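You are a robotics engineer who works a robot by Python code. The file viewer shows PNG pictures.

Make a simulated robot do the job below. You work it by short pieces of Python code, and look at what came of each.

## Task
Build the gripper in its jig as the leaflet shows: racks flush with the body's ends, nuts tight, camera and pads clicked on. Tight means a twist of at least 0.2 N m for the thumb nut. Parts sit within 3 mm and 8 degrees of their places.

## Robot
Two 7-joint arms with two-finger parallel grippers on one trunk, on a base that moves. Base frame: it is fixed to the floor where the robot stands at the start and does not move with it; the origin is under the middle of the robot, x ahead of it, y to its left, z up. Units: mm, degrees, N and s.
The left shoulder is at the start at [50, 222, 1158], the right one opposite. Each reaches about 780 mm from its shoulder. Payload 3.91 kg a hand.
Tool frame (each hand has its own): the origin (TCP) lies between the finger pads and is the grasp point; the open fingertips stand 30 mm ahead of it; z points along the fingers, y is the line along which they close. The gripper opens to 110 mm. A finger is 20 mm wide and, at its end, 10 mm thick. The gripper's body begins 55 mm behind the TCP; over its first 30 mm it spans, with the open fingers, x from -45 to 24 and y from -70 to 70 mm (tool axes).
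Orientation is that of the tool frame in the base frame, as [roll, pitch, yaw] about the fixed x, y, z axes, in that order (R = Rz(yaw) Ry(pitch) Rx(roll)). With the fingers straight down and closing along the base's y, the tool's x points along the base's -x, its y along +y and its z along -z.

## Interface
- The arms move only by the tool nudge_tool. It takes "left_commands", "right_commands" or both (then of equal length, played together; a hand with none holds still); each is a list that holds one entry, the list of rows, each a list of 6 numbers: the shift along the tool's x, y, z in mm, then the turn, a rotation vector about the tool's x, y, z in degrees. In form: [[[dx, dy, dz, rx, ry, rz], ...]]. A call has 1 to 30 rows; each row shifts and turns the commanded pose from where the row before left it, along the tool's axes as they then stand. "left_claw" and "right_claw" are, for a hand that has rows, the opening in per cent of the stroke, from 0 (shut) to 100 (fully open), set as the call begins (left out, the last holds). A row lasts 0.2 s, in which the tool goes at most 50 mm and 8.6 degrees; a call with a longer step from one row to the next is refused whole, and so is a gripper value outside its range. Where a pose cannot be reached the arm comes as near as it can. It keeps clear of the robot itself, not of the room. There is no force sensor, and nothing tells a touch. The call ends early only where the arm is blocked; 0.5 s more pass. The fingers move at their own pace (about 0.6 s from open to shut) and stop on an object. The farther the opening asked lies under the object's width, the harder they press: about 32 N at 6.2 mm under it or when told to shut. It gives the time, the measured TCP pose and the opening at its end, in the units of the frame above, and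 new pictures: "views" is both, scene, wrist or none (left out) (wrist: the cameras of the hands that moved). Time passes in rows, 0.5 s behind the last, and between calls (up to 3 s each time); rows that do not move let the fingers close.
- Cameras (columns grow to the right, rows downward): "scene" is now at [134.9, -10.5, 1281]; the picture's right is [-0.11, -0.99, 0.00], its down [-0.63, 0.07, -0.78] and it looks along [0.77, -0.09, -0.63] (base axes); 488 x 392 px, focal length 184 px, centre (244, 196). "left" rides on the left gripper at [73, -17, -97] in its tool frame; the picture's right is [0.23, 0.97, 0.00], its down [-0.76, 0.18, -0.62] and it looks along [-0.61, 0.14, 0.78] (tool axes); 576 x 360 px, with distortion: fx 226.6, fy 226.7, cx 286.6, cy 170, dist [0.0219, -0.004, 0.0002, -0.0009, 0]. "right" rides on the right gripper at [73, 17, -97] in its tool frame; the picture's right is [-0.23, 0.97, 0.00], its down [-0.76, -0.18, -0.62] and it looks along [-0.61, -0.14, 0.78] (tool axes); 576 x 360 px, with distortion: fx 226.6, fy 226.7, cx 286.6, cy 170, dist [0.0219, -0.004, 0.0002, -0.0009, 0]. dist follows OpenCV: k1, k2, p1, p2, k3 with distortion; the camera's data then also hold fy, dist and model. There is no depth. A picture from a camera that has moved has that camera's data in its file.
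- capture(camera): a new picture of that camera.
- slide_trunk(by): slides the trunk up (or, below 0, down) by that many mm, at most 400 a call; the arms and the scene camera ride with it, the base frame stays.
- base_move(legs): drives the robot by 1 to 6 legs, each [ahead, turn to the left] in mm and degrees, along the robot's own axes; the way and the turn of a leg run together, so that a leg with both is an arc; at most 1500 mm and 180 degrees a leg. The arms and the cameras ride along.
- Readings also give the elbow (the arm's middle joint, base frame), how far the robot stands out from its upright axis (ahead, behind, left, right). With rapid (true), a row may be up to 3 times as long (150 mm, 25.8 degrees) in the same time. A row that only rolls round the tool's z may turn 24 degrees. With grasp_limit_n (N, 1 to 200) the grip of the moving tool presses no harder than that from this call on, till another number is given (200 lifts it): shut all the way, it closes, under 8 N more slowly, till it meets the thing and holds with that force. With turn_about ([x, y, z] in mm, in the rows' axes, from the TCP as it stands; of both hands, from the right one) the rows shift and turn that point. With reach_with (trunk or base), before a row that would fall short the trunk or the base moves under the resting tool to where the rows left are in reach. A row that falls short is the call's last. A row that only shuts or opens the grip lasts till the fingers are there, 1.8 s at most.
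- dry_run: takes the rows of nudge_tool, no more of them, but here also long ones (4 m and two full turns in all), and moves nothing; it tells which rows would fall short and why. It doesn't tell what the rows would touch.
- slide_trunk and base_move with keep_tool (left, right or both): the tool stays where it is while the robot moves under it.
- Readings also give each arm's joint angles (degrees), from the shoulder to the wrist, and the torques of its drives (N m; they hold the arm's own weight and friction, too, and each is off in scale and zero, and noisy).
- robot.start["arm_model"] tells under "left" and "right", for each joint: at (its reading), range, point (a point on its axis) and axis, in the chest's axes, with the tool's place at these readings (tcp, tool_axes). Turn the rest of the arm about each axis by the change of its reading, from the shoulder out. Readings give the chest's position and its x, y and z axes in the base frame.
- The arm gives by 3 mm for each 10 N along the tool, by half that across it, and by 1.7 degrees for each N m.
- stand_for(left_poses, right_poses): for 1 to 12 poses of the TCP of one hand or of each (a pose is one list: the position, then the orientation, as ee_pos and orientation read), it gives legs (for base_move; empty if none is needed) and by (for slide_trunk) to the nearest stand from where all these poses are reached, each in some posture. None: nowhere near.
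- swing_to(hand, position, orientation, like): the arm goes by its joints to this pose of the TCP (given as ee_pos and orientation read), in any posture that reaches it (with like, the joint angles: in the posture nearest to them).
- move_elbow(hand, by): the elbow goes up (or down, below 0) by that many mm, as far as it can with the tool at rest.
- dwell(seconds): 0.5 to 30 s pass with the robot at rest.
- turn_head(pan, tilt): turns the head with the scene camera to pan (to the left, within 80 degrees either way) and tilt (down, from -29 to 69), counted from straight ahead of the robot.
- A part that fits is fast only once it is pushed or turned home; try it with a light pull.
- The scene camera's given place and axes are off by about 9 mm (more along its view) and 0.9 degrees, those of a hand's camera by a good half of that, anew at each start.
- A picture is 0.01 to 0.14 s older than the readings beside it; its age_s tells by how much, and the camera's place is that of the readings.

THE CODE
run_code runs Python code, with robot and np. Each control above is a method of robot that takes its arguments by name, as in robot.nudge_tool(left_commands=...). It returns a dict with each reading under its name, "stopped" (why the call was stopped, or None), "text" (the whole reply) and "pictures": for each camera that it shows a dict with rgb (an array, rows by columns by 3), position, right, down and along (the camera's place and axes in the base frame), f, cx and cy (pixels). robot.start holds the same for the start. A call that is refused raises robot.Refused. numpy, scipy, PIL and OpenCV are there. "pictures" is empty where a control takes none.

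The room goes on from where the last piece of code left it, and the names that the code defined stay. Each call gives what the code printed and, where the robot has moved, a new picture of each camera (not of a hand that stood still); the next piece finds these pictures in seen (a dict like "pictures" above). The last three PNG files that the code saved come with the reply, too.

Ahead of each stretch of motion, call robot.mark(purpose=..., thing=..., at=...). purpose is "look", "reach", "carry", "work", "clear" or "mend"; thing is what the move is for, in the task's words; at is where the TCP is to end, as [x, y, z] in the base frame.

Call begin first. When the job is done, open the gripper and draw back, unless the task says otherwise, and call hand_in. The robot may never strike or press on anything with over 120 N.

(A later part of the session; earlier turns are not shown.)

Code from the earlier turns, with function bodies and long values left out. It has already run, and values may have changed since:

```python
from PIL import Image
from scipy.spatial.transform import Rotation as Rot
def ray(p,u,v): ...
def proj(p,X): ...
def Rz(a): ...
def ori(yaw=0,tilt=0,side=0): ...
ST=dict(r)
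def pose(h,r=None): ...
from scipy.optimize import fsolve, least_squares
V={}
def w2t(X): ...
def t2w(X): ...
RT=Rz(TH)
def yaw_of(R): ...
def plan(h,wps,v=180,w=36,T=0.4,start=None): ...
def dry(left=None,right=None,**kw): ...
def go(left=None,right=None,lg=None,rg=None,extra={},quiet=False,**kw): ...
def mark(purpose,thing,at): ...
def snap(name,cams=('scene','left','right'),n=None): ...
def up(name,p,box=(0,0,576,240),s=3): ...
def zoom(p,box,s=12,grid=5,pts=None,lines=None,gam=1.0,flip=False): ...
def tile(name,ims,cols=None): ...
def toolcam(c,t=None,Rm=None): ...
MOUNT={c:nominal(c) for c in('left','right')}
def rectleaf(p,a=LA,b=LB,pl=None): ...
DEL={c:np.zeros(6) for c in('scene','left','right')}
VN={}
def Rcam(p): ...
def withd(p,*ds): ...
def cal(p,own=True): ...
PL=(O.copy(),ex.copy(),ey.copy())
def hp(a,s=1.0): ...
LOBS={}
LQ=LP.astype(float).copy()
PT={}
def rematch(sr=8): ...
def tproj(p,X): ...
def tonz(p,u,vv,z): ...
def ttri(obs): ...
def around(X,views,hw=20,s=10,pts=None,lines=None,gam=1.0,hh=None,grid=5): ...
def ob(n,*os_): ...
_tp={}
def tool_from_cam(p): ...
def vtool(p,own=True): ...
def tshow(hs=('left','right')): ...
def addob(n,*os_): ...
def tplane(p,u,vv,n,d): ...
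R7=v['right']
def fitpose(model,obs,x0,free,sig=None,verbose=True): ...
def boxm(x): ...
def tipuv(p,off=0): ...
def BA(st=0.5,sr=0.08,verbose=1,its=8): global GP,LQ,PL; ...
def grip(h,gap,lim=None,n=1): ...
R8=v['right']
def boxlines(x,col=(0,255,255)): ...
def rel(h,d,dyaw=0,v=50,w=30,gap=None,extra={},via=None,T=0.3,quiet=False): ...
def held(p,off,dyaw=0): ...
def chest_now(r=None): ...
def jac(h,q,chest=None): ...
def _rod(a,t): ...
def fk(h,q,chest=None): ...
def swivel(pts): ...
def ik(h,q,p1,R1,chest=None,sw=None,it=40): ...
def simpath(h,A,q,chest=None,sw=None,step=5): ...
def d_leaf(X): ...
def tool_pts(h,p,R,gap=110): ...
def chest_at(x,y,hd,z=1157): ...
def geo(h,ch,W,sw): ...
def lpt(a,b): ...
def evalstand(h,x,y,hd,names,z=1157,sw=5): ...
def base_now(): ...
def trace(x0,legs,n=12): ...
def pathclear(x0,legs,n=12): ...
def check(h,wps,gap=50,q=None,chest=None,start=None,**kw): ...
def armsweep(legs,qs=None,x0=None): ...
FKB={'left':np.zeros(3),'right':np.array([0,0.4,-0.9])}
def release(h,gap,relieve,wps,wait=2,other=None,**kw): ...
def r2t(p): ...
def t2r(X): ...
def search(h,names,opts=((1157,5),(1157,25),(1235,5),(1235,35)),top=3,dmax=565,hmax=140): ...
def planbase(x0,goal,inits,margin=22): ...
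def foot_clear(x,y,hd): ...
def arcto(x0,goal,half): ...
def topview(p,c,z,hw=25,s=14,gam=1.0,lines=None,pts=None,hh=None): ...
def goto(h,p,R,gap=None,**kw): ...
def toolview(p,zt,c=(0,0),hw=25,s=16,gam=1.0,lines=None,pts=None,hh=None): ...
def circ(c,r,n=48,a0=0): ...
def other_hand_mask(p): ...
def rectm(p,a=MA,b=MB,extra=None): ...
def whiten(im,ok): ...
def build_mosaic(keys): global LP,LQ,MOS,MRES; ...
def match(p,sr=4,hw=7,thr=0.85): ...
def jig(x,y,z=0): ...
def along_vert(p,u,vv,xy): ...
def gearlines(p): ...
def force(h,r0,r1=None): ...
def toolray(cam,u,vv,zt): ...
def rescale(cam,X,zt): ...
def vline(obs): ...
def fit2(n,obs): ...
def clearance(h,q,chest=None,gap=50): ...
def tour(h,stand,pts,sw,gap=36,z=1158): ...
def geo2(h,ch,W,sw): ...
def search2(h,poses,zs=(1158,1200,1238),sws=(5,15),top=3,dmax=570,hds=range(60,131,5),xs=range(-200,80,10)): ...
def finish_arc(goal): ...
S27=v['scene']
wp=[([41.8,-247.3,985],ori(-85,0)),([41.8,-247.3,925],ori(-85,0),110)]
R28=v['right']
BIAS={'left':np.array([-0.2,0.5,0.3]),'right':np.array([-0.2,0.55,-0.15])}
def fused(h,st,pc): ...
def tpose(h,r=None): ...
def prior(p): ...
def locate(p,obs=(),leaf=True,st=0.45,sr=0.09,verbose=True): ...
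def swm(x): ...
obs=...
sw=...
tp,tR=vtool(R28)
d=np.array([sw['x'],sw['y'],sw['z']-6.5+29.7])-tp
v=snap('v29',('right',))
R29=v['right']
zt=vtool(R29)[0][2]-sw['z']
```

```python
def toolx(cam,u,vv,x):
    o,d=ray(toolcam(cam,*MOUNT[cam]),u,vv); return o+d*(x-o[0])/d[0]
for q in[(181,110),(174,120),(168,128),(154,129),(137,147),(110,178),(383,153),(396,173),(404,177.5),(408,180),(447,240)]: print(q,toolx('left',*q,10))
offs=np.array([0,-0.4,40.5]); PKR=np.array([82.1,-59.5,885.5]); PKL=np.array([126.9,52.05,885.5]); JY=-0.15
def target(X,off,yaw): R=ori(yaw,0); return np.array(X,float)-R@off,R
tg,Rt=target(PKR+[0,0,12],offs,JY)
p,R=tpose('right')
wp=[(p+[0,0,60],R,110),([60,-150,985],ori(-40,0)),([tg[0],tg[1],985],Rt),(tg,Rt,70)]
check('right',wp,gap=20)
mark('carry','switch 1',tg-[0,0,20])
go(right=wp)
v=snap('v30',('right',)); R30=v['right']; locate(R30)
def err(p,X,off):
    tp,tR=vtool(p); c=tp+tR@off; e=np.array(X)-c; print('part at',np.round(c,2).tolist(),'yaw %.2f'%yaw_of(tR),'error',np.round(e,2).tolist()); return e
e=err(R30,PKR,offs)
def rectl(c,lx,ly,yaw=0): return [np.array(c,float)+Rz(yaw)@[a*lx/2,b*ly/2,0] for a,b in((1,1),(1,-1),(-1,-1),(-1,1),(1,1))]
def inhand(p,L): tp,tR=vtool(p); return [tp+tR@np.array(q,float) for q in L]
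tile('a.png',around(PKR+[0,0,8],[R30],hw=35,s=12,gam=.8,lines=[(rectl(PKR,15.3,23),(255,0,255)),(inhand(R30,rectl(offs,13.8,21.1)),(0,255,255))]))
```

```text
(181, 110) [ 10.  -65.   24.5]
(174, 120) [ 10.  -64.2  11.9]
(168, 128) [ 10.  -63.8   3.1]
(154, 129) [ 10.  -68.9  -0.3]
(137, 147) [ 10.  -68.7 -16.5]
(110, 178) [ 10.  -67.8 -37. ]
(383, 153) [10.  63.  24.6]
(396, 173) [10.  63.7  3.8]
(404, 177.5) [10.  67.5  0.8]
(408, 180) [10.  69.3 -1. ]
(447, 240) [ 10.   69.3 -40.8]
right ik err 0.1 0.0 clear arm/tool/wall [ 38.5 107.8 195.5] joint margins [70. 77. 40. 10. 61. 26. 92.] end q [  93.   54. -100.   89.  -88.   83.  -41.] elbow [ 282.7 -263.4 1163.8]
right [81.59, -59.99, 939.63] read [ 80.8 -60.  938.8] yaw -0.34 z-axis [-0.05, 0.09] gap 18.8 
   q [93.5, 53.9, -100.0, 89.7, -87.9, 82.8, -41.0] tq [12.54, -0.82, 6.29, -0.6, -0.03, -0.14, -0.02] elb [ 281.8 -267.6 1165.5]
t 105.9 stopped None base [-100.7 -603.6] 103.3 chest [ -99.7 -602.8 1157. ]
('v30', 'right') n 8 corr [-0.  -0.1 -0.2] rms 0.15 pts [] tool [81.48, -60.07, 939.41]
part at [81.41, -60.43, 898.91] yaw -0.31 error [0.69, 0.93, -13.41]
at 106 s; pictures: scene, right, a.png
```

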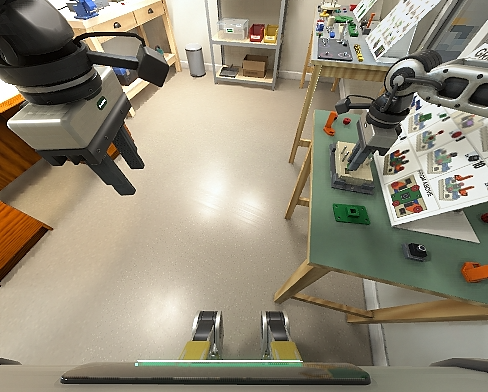

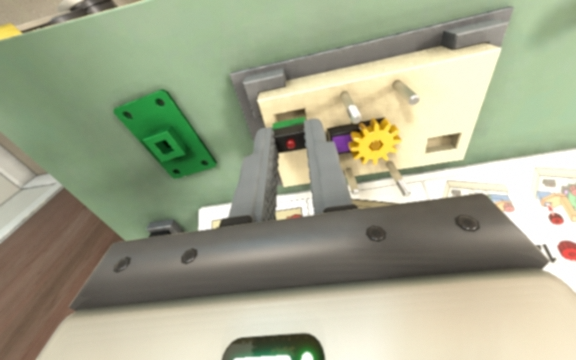

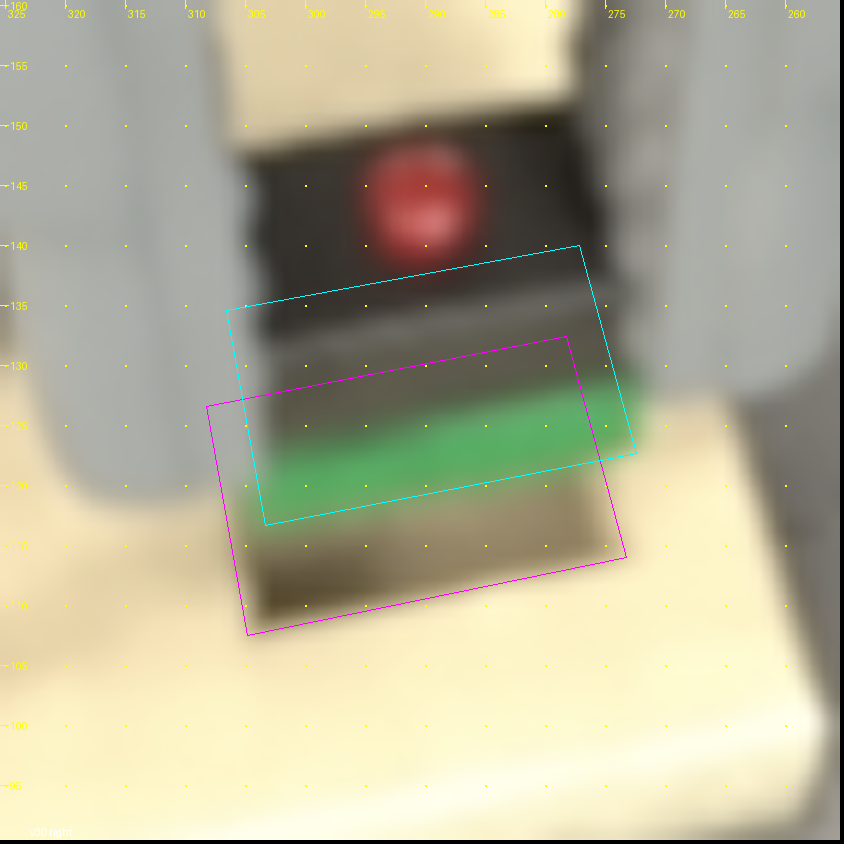

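```python
def step(h,d,name,X=None,off=None,ref=None,dyaw=0,frac=.6,v=25,**kw):
    d=np.array(d,float); rel(h,d,dyaw=dyaw,via=[d[0],d[1],d[2]*frac] if abs(d[2])>4 and np.hypot(*d[:2])>.2 else None,v=v,**kw)
    p=snap(name,(h,))[h]; locate(p); e=err(p,X,off) if X is not None else None
    if ref is not None: print('force',force(h,ref['st']))
    return p,e
R31,e=step('right',[0.7,0.9,-16.5],'v31',PKR,offs,R30,dyaw=0.15)
tile('a.png',around(PKR+[0,0,8],[R31],hw=30,s=12,gam=.8,lines=[(rectl(PKR,15.3,23),(255,0,255)),(inhand(R31,rectl(offs,13.8,21.1)),(0,255,255))]))
```

```text
right [81.85, -58.53, 921.31] read [ 81.3 -59.4 921.7] yaw -0.30 z-axis [-0.12, -0.1] gap 18.8 
   q [91.4, 53.5, -100.5, 88.7, -88.8, 80.7, -41.3] tq [12.48, -0.64, 6.39, -0.78, -0.12, -0.14, -0.04] elb [ 280.  -263.4 1158.2]
t 107.3 stopped None base [-100.7 -603.6] 103.3 chest [ -99.7 -602.8 1156.9]
('v31', 'right') no landmarks; tool [81.87, -58.52, 921.32]
part at [81.8, -59.0, 880.82] yaw -0.34 error [0.3, -0.5, 4.68]
force ([-0.3, -0.4, -0.1], -0.02)
at 107 s; pictures: scene, right, a.png
```

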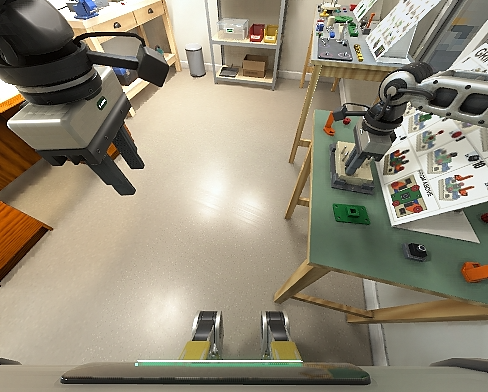

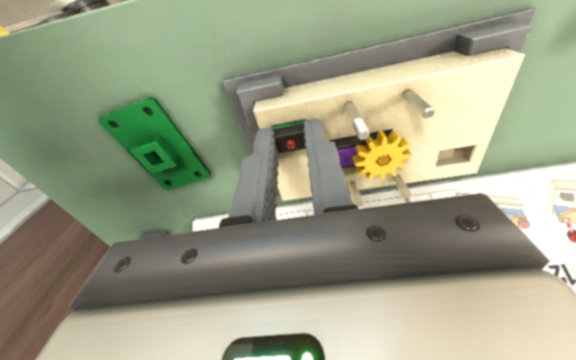

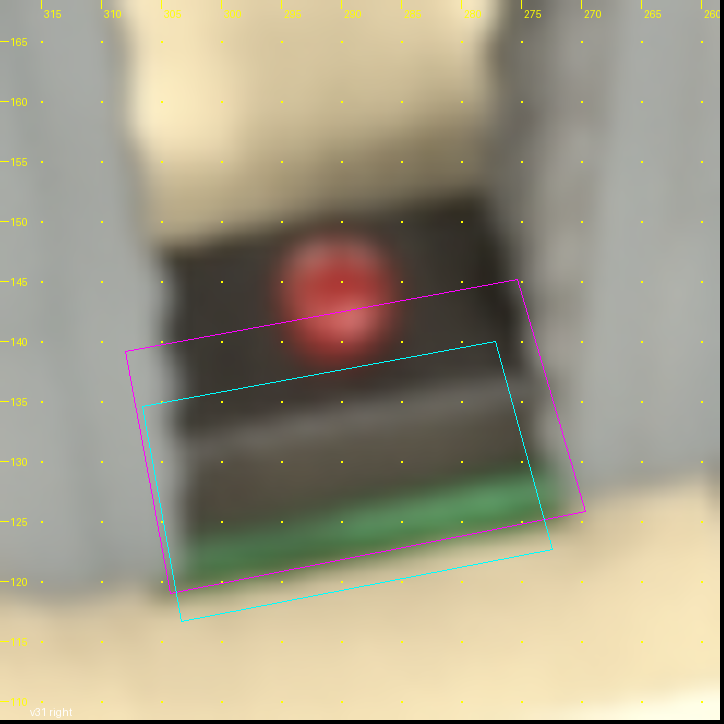

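```python
mark('work','switch 1',[82,-59,918])
R32,e=step('right',[0.1,-0.2,-7.5],'v32',PKR,offs,R30)
tile('a.png',around(PKR+[0,0,8],[R32],hw=30,s=12,gam=.8,lines=[(rectl(PKR,15.3,23),(255,0,255))]))
```

```text
right [82.2, -59.18, 917.69] read [ 82.1 -60.  918.8] yaw -0.34 z-axis [-0.13, 0.01] gap 18.8 
   q [91.0, 53.4, -100.5, 88.6, -89.1, 80.2, -41.4] tq [8.53, -0.78, 4.47, -0.48, -0.07, -0.52, -0.02] elb [ 283.4 -264.5 1154.4]
t 108.1 stopped None base [-100.7 -603.6] 103.3 chest [-100.2 -604.1 1155.6]
('v32', 'right') no landmarks; tool [82.2, -59.19, 917.69]
part at [82.12, -59.54, 877.19] yaw -0.31 error [-0.02, 0.04, 8.31]
force ([1.4, -1.5, 8.7], 0.0)
at 108 s; pictures: scene, right, a.png
```

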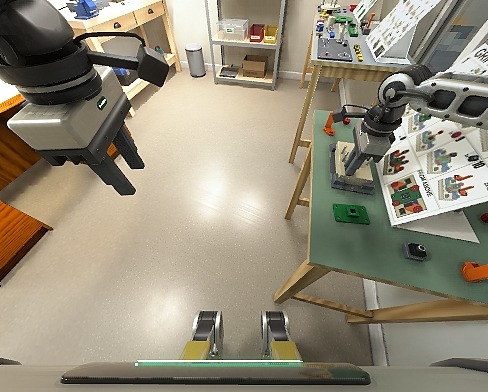

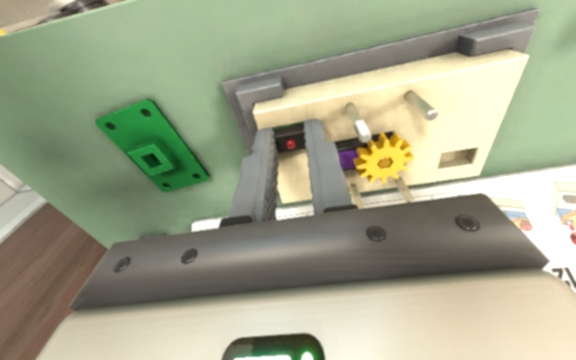

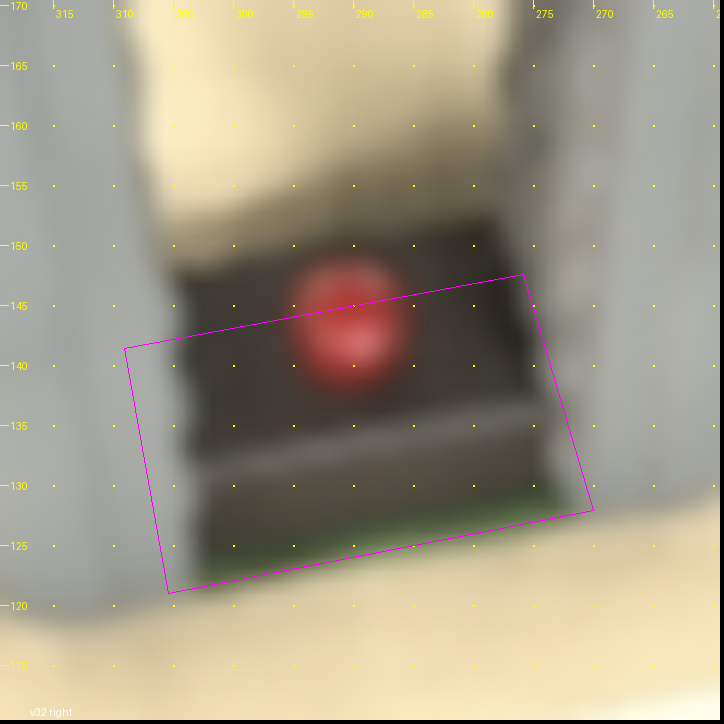

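```python
p,R=tpose('right')
wp=[(p+[0,0,70],R,120),([170,-210,1020],ori(0,0)),([290,-310,1020],ori(0,0)),([450,-300,1000],ori(0,0)),([490,-200,975],ori(-3,0)),([498,-171,925],ori(-3,0),110)]
check('right',wp,gap=36); dry(right=wp)
out=simpath('right',plan('right',wp),ST['right_joint angles'],step=10)
for q,_,_ in out: print(np.round(q),np.round(fk('right',q)[0]),np.round(fk('right',q)[2][3]),np.round(clearance('right',q,gap=36)))
```

```text
right ik err 0.1 0.0 clear arm/tool/wall [36.1 24.4 33.8] joint margins [61. 24. 37. 12. 67.  6. 68.] end q [ 103.   94. -110.   64.  -88.   83. -104.] elbow [ 395.5 -438.8 1148.2]
rows 25 every row is in reach
[  91.   53. -100.   88.  -89.   80.  -42.] [ 82. -59. 918.] [ 281. -264. 1156.] [ 36.  98. 239.]
[  92.   53. -100.   88.  -89.   81.  -42.] [ 82. -59. 924.] [ 281. -264. 1158.] [ 37. 101. 239.]
[ 94.  54. -99.  89. -88.  83. -42.] [ 82. -59. 942.] [ 282. -265. 1164.] [ 40. 110. 238.]
[ 96.  54. -99.  89. -86.  86. -42.] [ 82. -59. 966.] [ 283. -266. 1173.] [ 45. 121. 237.]
[ 98.  56. -98.  91. -85.  89. -41.] [ 87. -67. 984.] [ 291. -272. 1179.] [ 49. 127. 229.]
[100.  60. -97.  98. -85.  90. -39.] [101. -91. 994.] [ 310. -290. 1181.] [ 57. 120. 210.]
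[101.  67. -97. 106. -85.  92. -38.] [ 118. -121. 1001.] [ 333. -314. 1180.] [ 68. 108. 187.]
[103.  73. -97. 113. -84.  94. -37.] [ 136. -151. 1007.] [ 353. -340. 1177.] [ 81.  96. 167.]
[104.  80. -96. 119. -84.  96. -37.] [ 153. -181. 1014.] [ 370. -369. 1172.] [ 93.  84. 150.]
[106.  87. -95. 125. -83.  98. -38.] [ 174. -209. 1019.] [ 384. -402. 1164.] [104.  69. 136.]
[107.  94. -94. 128. -83. 101. -42.] [ 199. -234. 1020.] [ 395. -438. 1154.] [111.  49. 125.]
[108. 102. -93. 131. -83. 103. -47.] [ 226. -257. 1020.] [ 401. -476. 1142.] [109.  36. 119.]
[108. 110. -92. 132. -84. 106. -53.] [ 253. -279. 1020.] [ 402. -513. 1129.] [105.  24. 118.]
[109. 117. -90. 132. -85. 108. -61.] [ 281. -299. 1020.] [ 397. -547. 1118.] [104.  41. 123.]
[109. 121. -90. 128. -87. 109. -69.] [ 313. -308. 1017.] [ 393. -569. 1112.] [100.  53. 127.]
[109. 123. -90. 122. -90. 109. -77.] [ 349. -306. 1013.] [ 391. -577. 1110.] [ 95.  47. 129.]
[108. 123. -90. 115. -92. 108. -85.] [ 384. -304. 1008.] [ 390. -579. 1111.] [ 97.  51. 130.]
[108. 122. -90. 108. -95. 107. -92.] [ 420. -302. 1004.] [ 391. -577. 1112.] [108.  56. 114.]
[107. 120. -92. 100. -96. 105. -97.] [ 448. -290.  998.] [ 394. -564. 1116.] [115.  49.  86.]
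[107. 115. -94.  92. -97. 102. -98.] [ 465. -263.  991.] [ 399. -538. 1123.] [111.  36.  69.]
[108. 108. -97.  84. -96.  99. -99.] [ 478. -231.  983.] [ 402. -506. 1131.] [108.  33.  55.]
[ 107.  103. -101.   76.  -95.   95. -101.] [ 488. -204.  972.] [ 401. -479. 1139.] [109.  46.  44.]
[ 106.   99. -105.   71.  -93.   91. -102.] [ 493. -189.  956.] [ 400. -462. 1143.] [106.  58.  39.]
[ 105.   97. -108.   67.  -90.   86. -103.] [ 496. -178.  938.] [ 398. -449. 1146.] [104.  70.  36.]
[ 104.   95. -110.   65.  -88.   84. -104.] [ 498. -172.  927.] [ 396. -440. 1147.] [102.  77.  34.]
[ 104.   94. -111.   64.  -88.   83. -104.] [ 498. -171.  925.] [ 395. -439. 1148.] [102.  78.  34.]
at 108 s; pictures: scene
```

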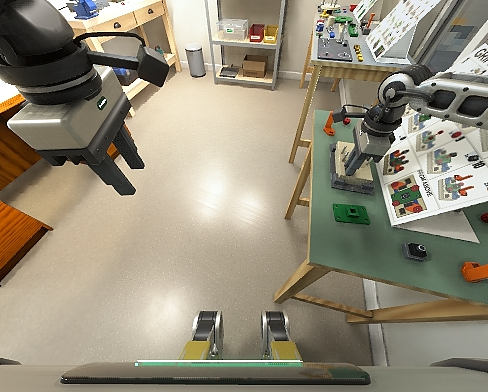

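```python
mark('reach','switch 2',[498,-171,890])
release('right',31,[0,0,4],wp)
v=snap('v33',('right','scene')); R33=v['right']; locate(R33)
tile('a.png',[topview(R33,[498,-171],867,s=16,hw=22,gam=.7)]+around([498,-171,860],[R33],hw=25,s=14,gam=.7)); up('b.png',R33)
```

```text
right [498.44, -168.18, 927.47] read [ 497.7 -168.4  927.5] yaw -2.48 z-axis [-0.12, -0.51] gap 31.0 
   q [83.1, 93.5, -93.0, 63.2, -85.2, 81.9, -104.9] tq [3.91, 2.27, 5.36, -0.57, 0.0, -0.13, 0.02] elb [ 393.9 -431.5 1159.8]
t 114.0 stopped None base [-100.7 -603.6] 103.3 chest [ -99.6 -603.3 1160.9]
('v33', 'right') no landmarks; tool [498.44, -168.19, 927.47]
at 114 s; pictures: scene, right, a.png, b.png
```

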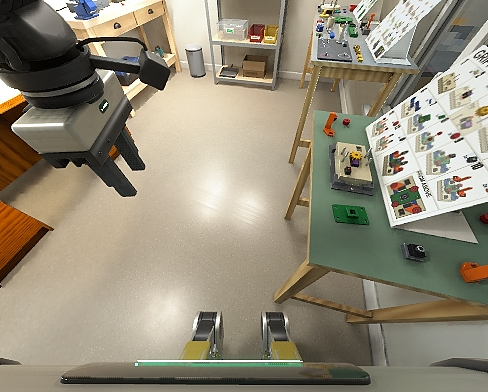

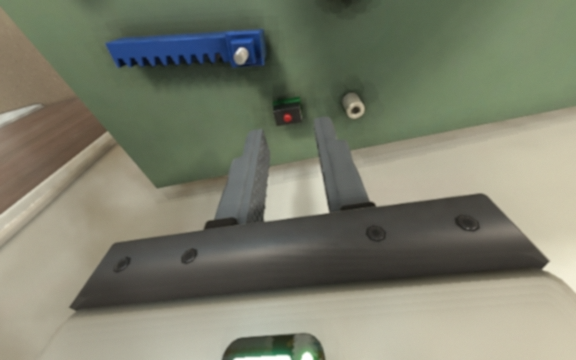

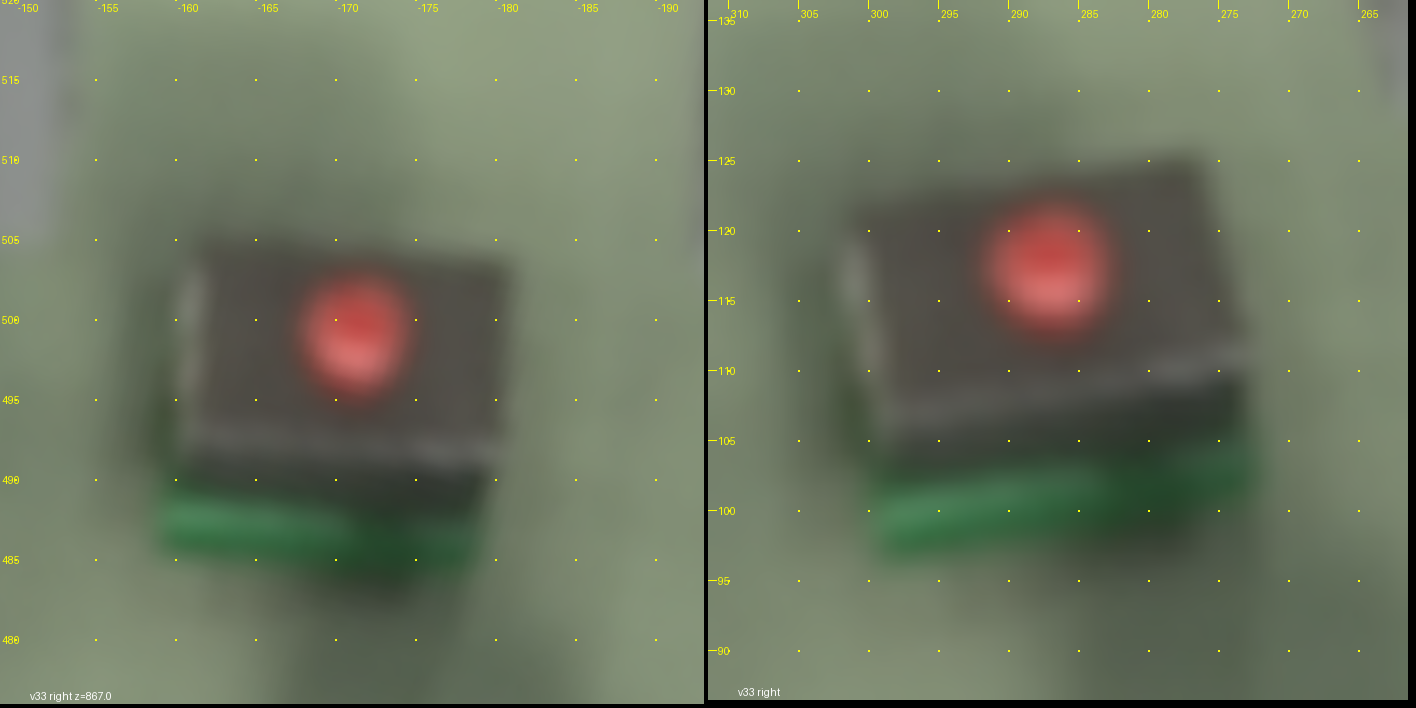

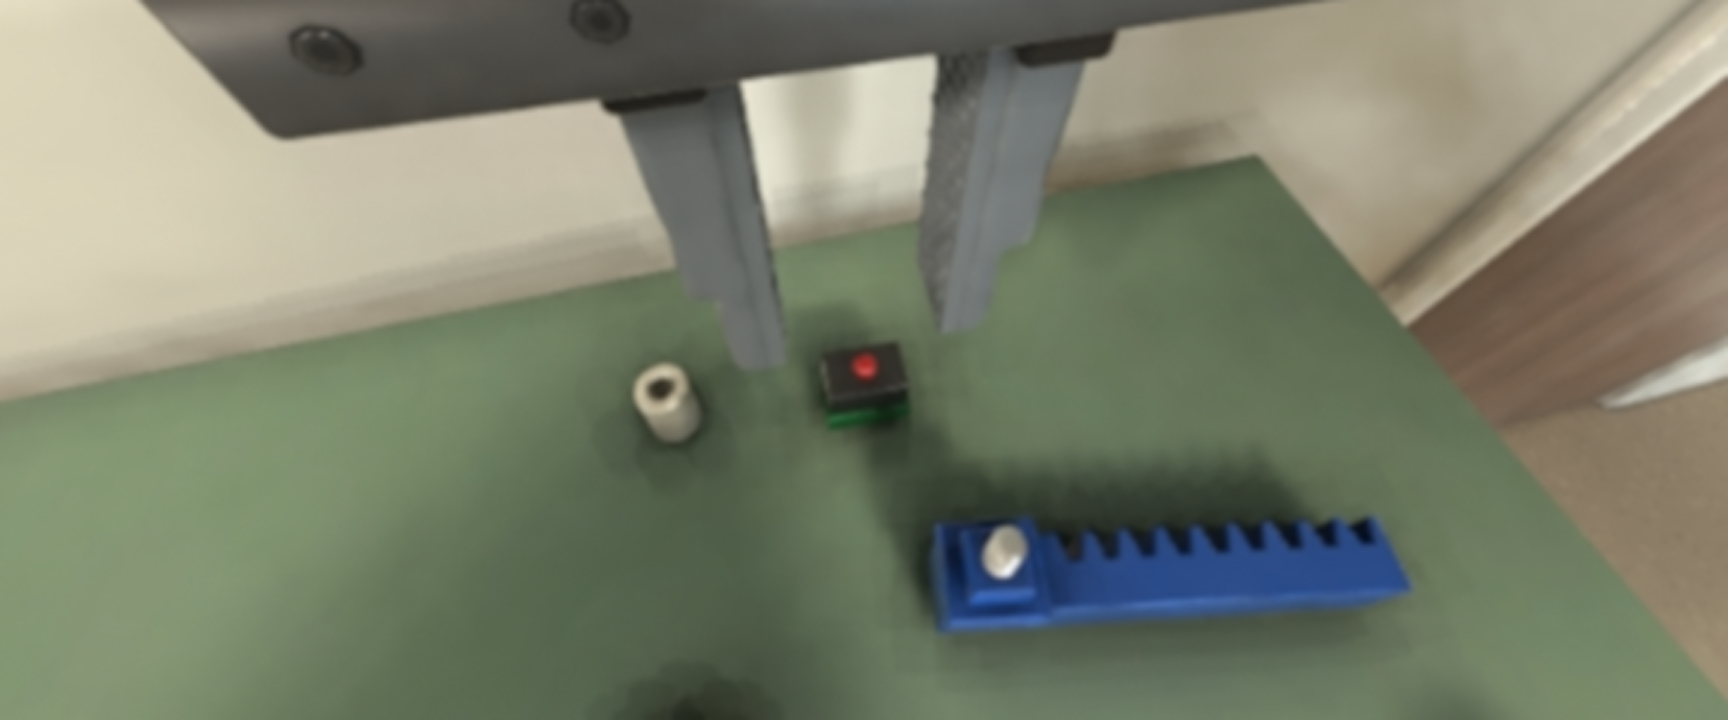

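```python
s2=fitpose(swm,[(R33,'tbr',301.5,122),(R33,'tfr',276.5,126),(R33,'tfl',272.5,111),(R33,'tbl',298.5,106.3),(R33,'Bbl',299.3,96),(R33,'Bfl',272.3,100.3)],dict(sw,x=498,y=-170.7,z=867,yaw=86,zb=849.6),['x','y','yaw'])
tp,tR=vtool(R33); d=np.array([s2['x'],s2['y'],890.4])-tp; print(d)
rel('right',d,dyaw=s2['yaw']-90-yaw_of(tR),via=[d[0],d[1],d[2]*.5],v=55)
grip('right',0)
v=snap('v34',('right',)); R34=v['right']; locate(R34)
tile('a.png',[toolview(R29,23,s=20,hw=18,gam=.7),toolview(R34,23,s=20,hw=18,gam=.7)])
```

```text
{'x': '498.22+-0.10', 'y': '-170.97+-0.10', 'yaw': '86.11+-0.48'} res [-0.5 -0.3 -0.  -0.2  0.4 -0.3 -0.  -0.1 -0.4  0.2  0.5  0.6]
[ -0.2  -2.8 -37.1]
right [498.87, -171.39, 889.5] read [ 499.4 -171.9  890.4] yaw -3.89 z-axis [-0.1, -0.39] gap 31.0 
   q [78.6, 92.3, -97.2, 62.1, -80.8, 74.4, -104.4] tq [4.31, 2.83, 5.22, -1.35, 0.04, -0.07, -0.01] elb [ 393.1 -429.8 1155.2]
t 115.3 stopped None base [-100.7 -603.6] 103.3 chest [ -99.6 -603.3 1160.9]
right [498.97, -171.29, 889.5] read [ 499.5 -172.   890.4] yaw -3.90 z-axis [-0.1, -0.39] gap 18.7 
   q [78.6, 92.3, -97.2, 62.1, -80.8, 74.3, -104.4] tq [4.14, 2.34, 5.15, -1.14, -0.03, -0.02, 0.03] elb [ 393.1 -429.8 1155.2]
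t 115.9 stopped None base [-100.7 -603.6] 103.3 chest [ -99.6 -603.3 1160.9]
('v34', 'right') no landmarks; tool [498.98, -171.28, 889.51]
at 116 s; pictures: scene, right, a.png
```

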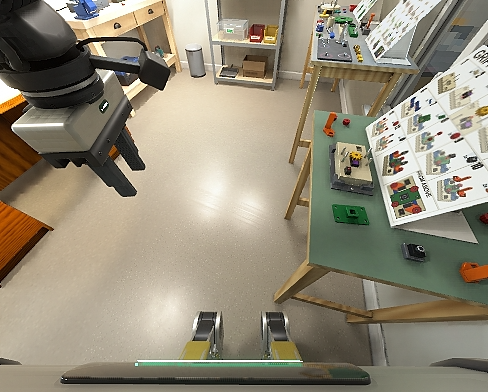

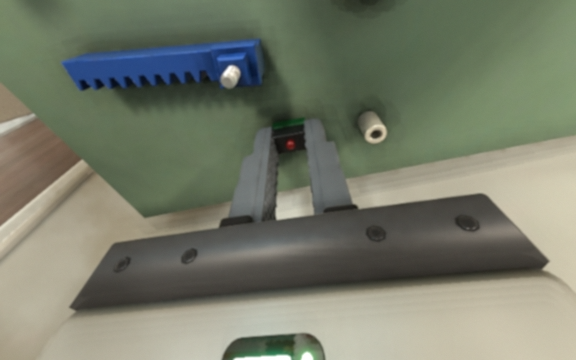

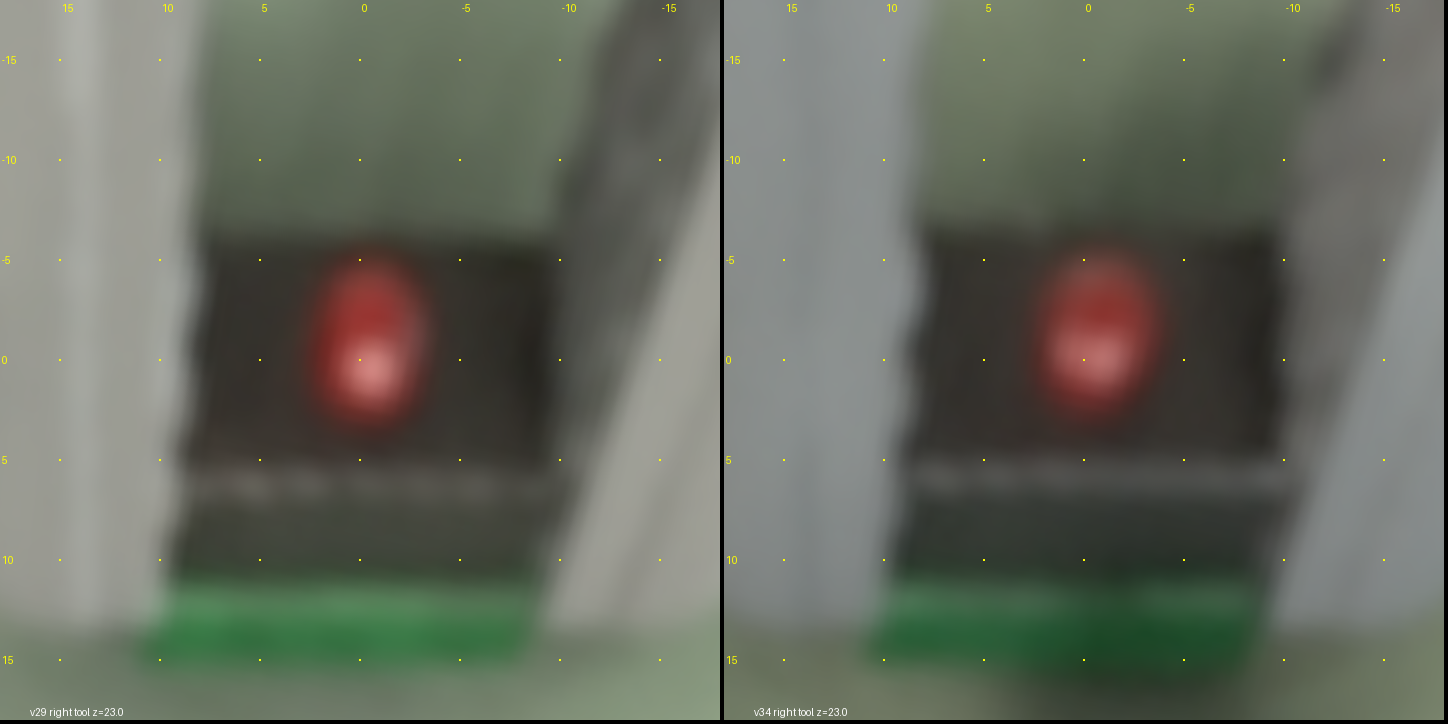

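```python
offs=np.array([0.1,-0.45,39.9]); tg,Rt=target(PKL+[0,0,12],offs,JY)
p,R=tpose('right')
wp=[(p+[-3,0,70],R,110),([485,-215,985],ori(0,0)),([450,-300,1000],ori(0,0)),([290,-310,1020],ori(0,0)),([160,-200,1020],ori(0,0)),([tg[0],tg[1],990],Rt),(tg,Rt,70)]
check('right',wp,gap=20,v=220); dry(right=wp,v=220)
mark('carry','switch 2',tg-[0,0,20])
go(right=wp,v=220)
v=snap('v35',('right',)); R35=v['right']; locate(R35); e=err(R35,PKL,offs)
tile('a.png',around(PKL+[0,0,8],[R35],hw=35,s=12,gam=.8,lines=[(rectl(PKL,15.3,23),(255,0,255)),(inhand(R35,rectl(offs,13.8,21.1)),(0,255,255))])+around(PKR+[0,0,8],[R35],hw=35,s=12,gam=.8,lines=[(rectl(PKR,15.3,23),(255,0,255))]))
```

```text
right ik err 0.0 0.0 clear arm/tool/wall [34.4 23.6 31.7] joint margins [82. 23. 50. 12. 67. 16. 68.] end q [ 83.  37. -81.  44. -97.  89. -70.] elbow [ 207.1 -224.7 1133.5]
rows 26 every row is in reach
right [126.56, 53.03, 937.82] read [126.4  52.5 937.6] yaw -0.23 z-axis [0.15, 0.04] gap 18.7 
   q [83.2, 37.3, -81.6, 44.7, -97.1, 89.1, -69.3] tq [15.61, 1.17, 4.52, 0.75, 0.07, -0.05, -0.01] elb [ 207.2 -225.  1132.3]
t 121.5 stopped None base [-100.7 -603.6] 103.3 chest [-100.6 -603.2 1161.5]
('v35', 'right') n 40 corr [-0.2 -0.1 -0.3] rms 0.16 pts [] tool [126.31, 52.8, 937.52]
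part at [126.3, 52.42, 897.61] yaw -0.28 error [0.6, -0.37, -12.11]
at 121 s; pictures: scene, right, a.png
```

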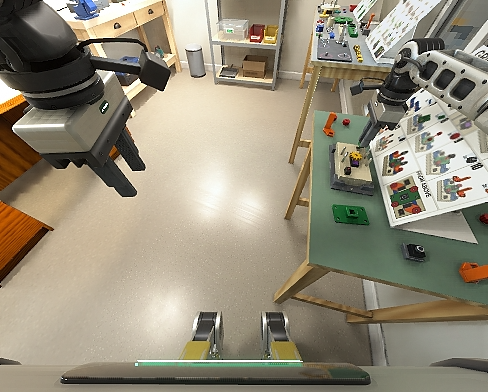

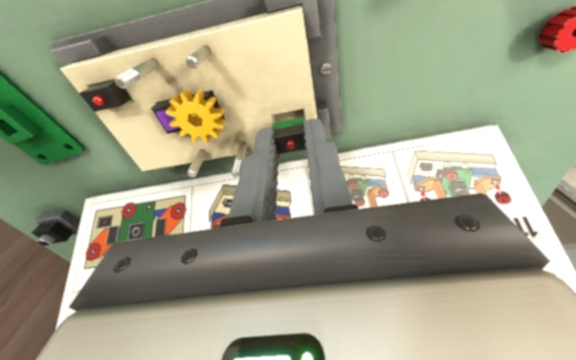

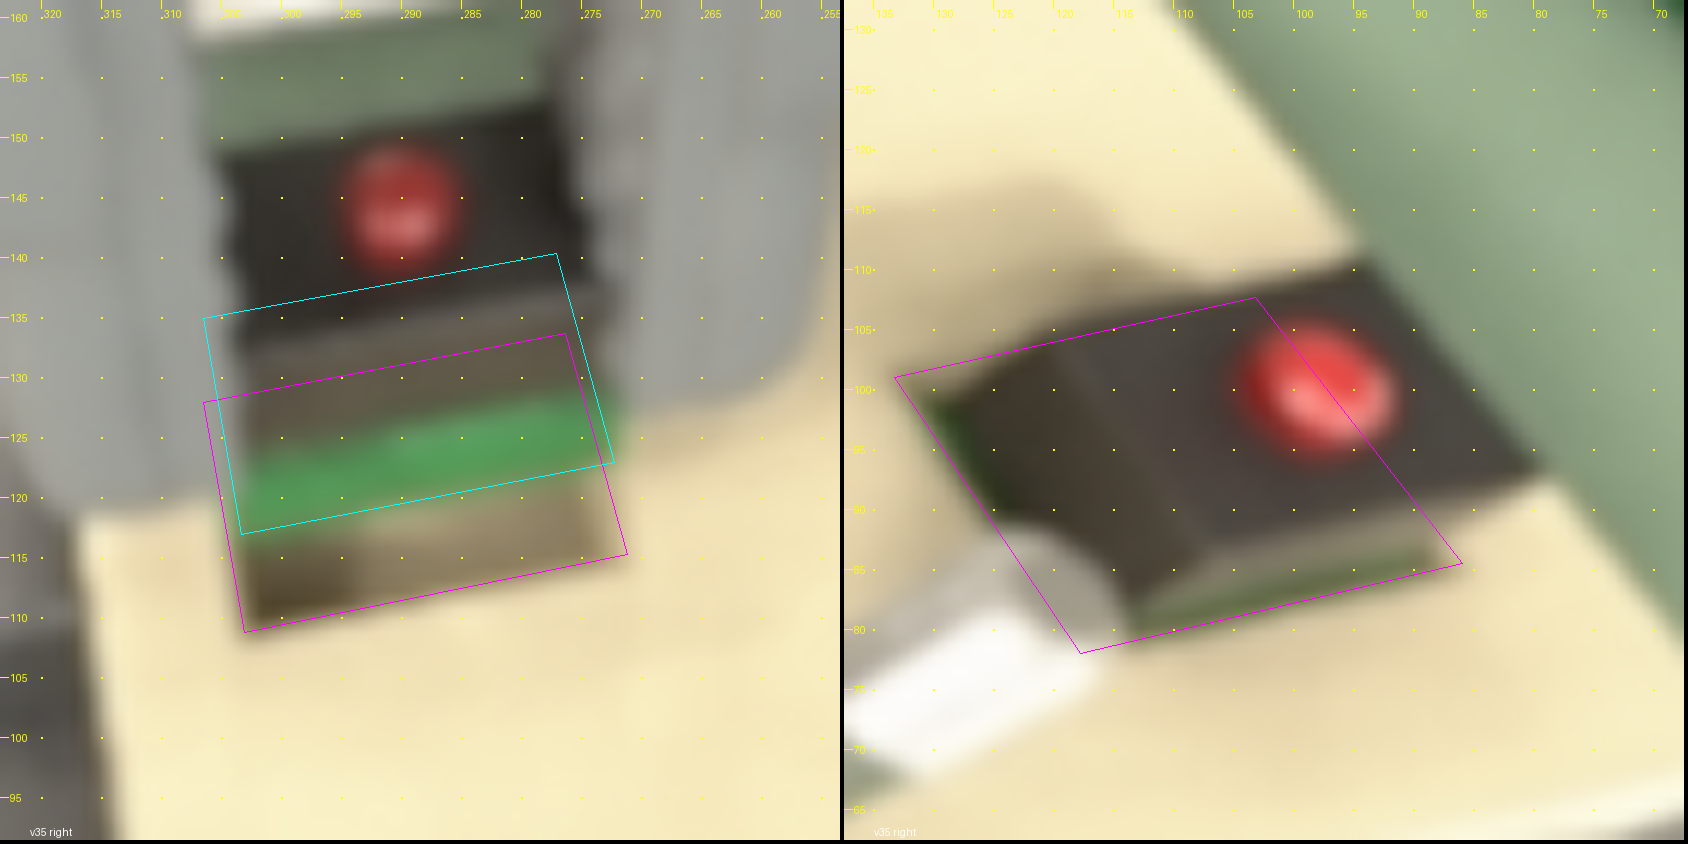

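```python
R36,e=step('right',[0.5,-0.3,-15.5],'v36',PKL,offs,R35)
f=force('right',R35['st'])[0][2]
if f<2.5 and e[2]>1.8:
    mark('work','switch 2',[127,52.5,917])
    R37,e=step('right',[0,0,-(8.3-e[2])-4],'v37',PKL,offs,R35)
    tile('a.png',around(PKL+[0,0,8],[R37],hw=30,s=12,gam=.8,lines=[(rectl(PKL,15.3,23),(255,0,255))]))
```

```text
right [126.88, 53.26, 924.35] read [127.2  52.4 924.9] yaw -0.25 z-axis [0.08, 0.19] gap 18.7 
   q [81.8, 36.9, -81.7, 44.0, -97.2, 87.5, -69.6] tq [13.19, 0.19, 3.57, 0.05, 0.13, -0.17, -0.05] elb [ 206.8 -225.1 1129.8]
t 122.7 stopped None base [-100.7 -603.6] 103.3 chest [-100.7 -603.6 1161.6]
('v36', 'right') n 26 corr [-0.2 -0.2 -0.1] rms 0.13 pts [] tool [126.61, 52.91, 924.18]
part at [126.57, 52.57, 884.28] yaw -0.32 error [0.33, -0.52, 1.22]
force ([0.3, -0.6, 5.0], -0.03)
at 123 s; pictures: scene, right
```

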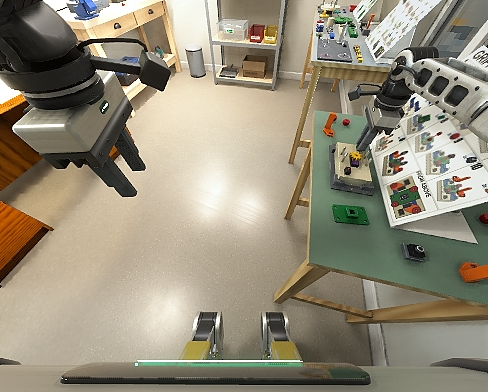

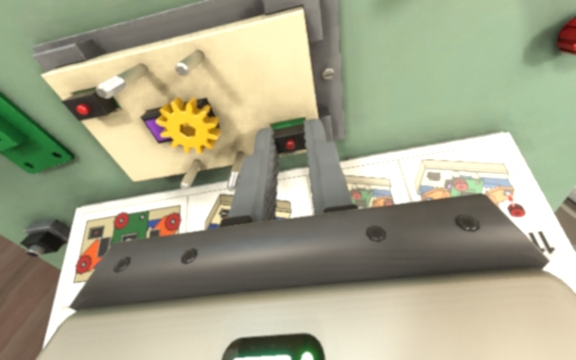

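```python
tile('a.png',around(PKL+[0,0,5],[R36],hw=25,s=16,gam=.8,lines=[(rectl(PKL,15.3,23),(255,0,255)),(inhand(R36,rectl(offs,13.8,21.1)),(0,255,255))])+around(PKL+[0,0,5],[R36],hw=25,s=16,gam=.8))
```

```text
at 123 s; pictures: a.png
```

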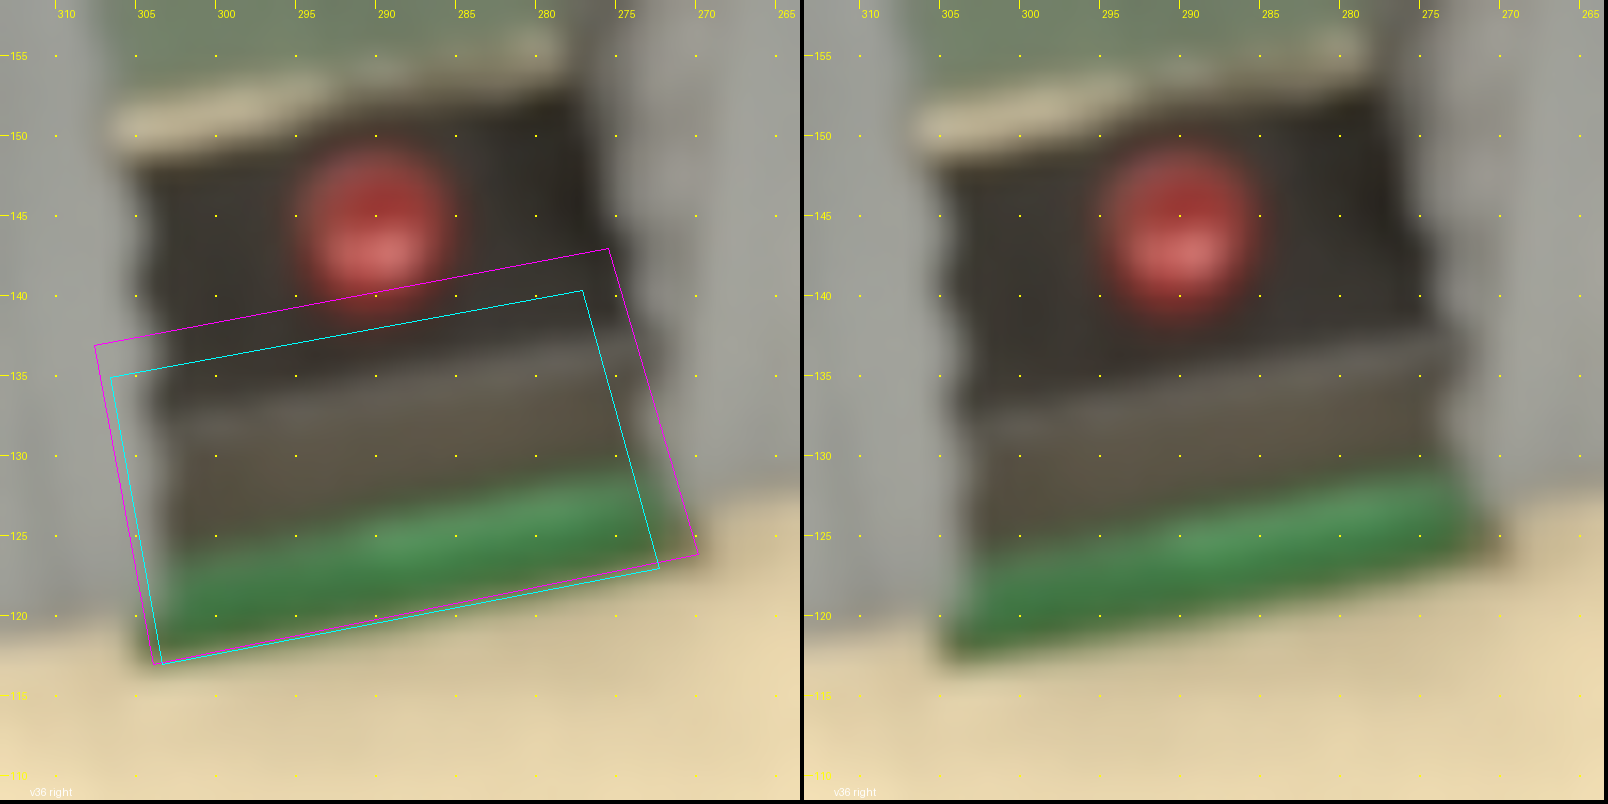

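```python
R37,e=step('right',[0.6,-0.9,0.6],'v37',PKL,offs,R35,v=10)
tile('a.png',around(PKL+[0,0,5],[R37],hw=25,s=16,gam=.8,lines=[(rectl(PKL,15.3,23),(255,0,255)),(inhand(R37,rectl(offs,13.8,21.1)),(0,255,255))]))
```

```text
right [127.02, 51.87, 922.0] read [127.5  51.1 922. ] yaw -0.28 z-axis [0.21, 0.04] gap 18.7 
   q [81.6, 37.2, -81.8, 44.6, -97.1, 87.4, -69.4] tq [16.02, 0.48, 4.53, 0.21, 0.1, 0.05, -0.04] elb [ 204.8 -227.7 1127.4]
t 123.5 stopped None base [-100.7 -603.6] 103.3 chest [-100.8 -603.2 1161.4]
('v37', 'right') n 24 corr [-0.1  0.1 -0.1] rms 0.13 pts [] tool [126.92, 51.92, 921.83]
part at [126.92, 51.53, 881.93] yaw -0.28 error [-0.02, 0.52, 3.57]
force ([-0.1, 0.5, -0.7], -0.02)
at 124 s; pictures: scene, a.png
```

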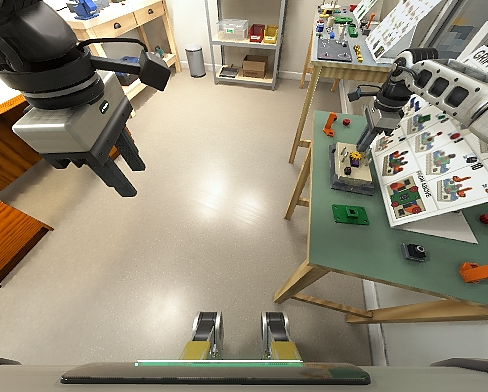

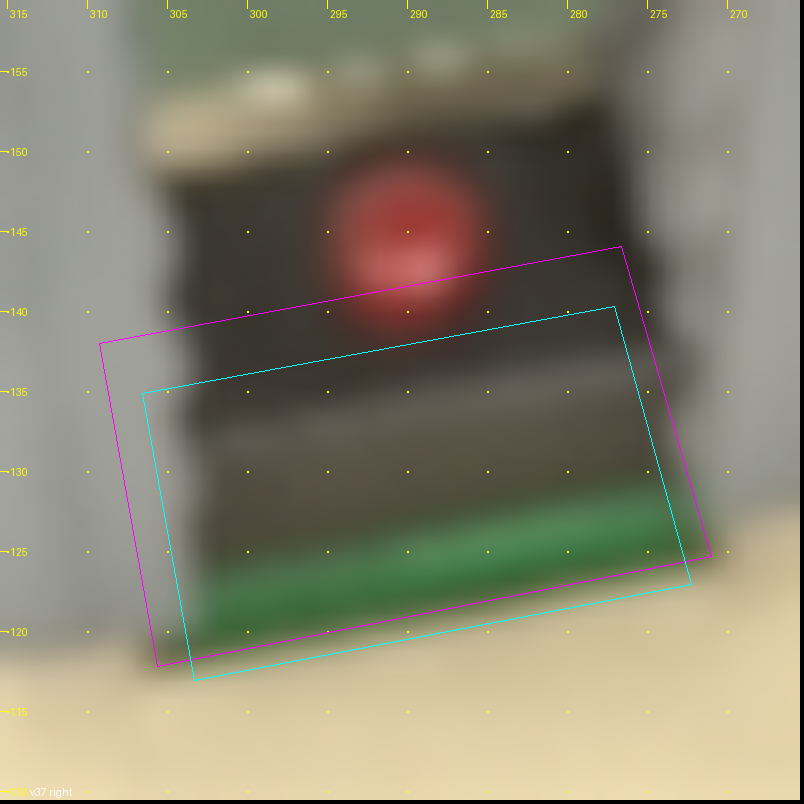

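```python
mark('work','switch 2',[127,52,916])
R38,e=step('right',[0.1,0.2,-9.5],'v38',PKL,offs,R35)
tile('a.png',around([506,-121,862],[R33,R34],hw=22,s=16,gam=.8)+around(PKL+[0,0,5],[R38],hw=22,s=16,gam=.8,lines=[(rectl(PKL,15.3,23),(255,0,255))]))
```

```text
right [127.46, 52.86, 916.69] read [127.8  52.6 917. ] yaw -0.31 z-axis [0.1, 0.24] gap 18.7 
   q [81.1, 36.9, -81.8, 43.7, -97.2, 86.8, -69.9] tq [12.15, 0.29, 3.18, 0.23, -0.03, -0.31, -0.03] elb [ 204.2 -224.2 1124.9]
t 124.4 stopped None base [-100.7 -603.6] 103.3 chest [-100.5 -604.5 1160.8]
('v38', 'right') n 21 corr [-0.3 -0.1  0.4] rms 0.14 pts [] tool [127.21, 52.56, 917.16]
part at [127.2, 52.19, 877.26] yaw -0.34 error [-0.3, -0.14, 8.24]
force ([0.1, -1.5, 7.3], -0.02)
at 124 s; pictures: scene, right
```

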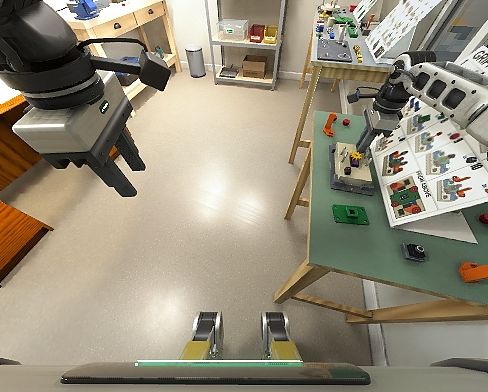

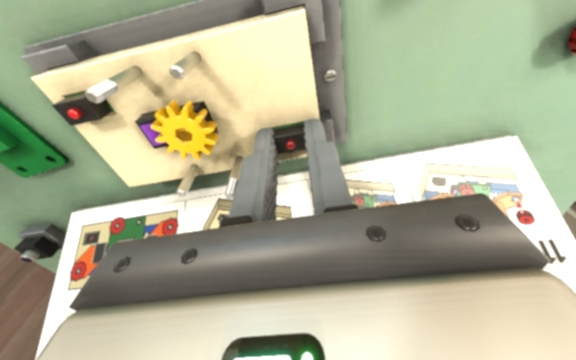

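```python
def tile(name,ims,cols=None):
    cols=cols or len(ims); rows=-(-len(ims)//cols); w=max(i.width for i in ims); h=max(i.height for i in ims)
    T=Image.new('RGB',(cols*(w+4),rows*(h+4)))
    for k,i in enumerate(ims): T.paste(i,((k%cols)*(w+4),(k//cols)*(h+4)))
    m=max(T.size)
    if m>1950: T=T.resize((T.width*1950//m,T.height*1950//m),Image.LANCZOS)
    T.save(name)
tile('a.png',around([506,-121,862],[R33,R34],hw=22,s=18,gam=.8))
```

```text
at 124 s; pictures: a.png
```

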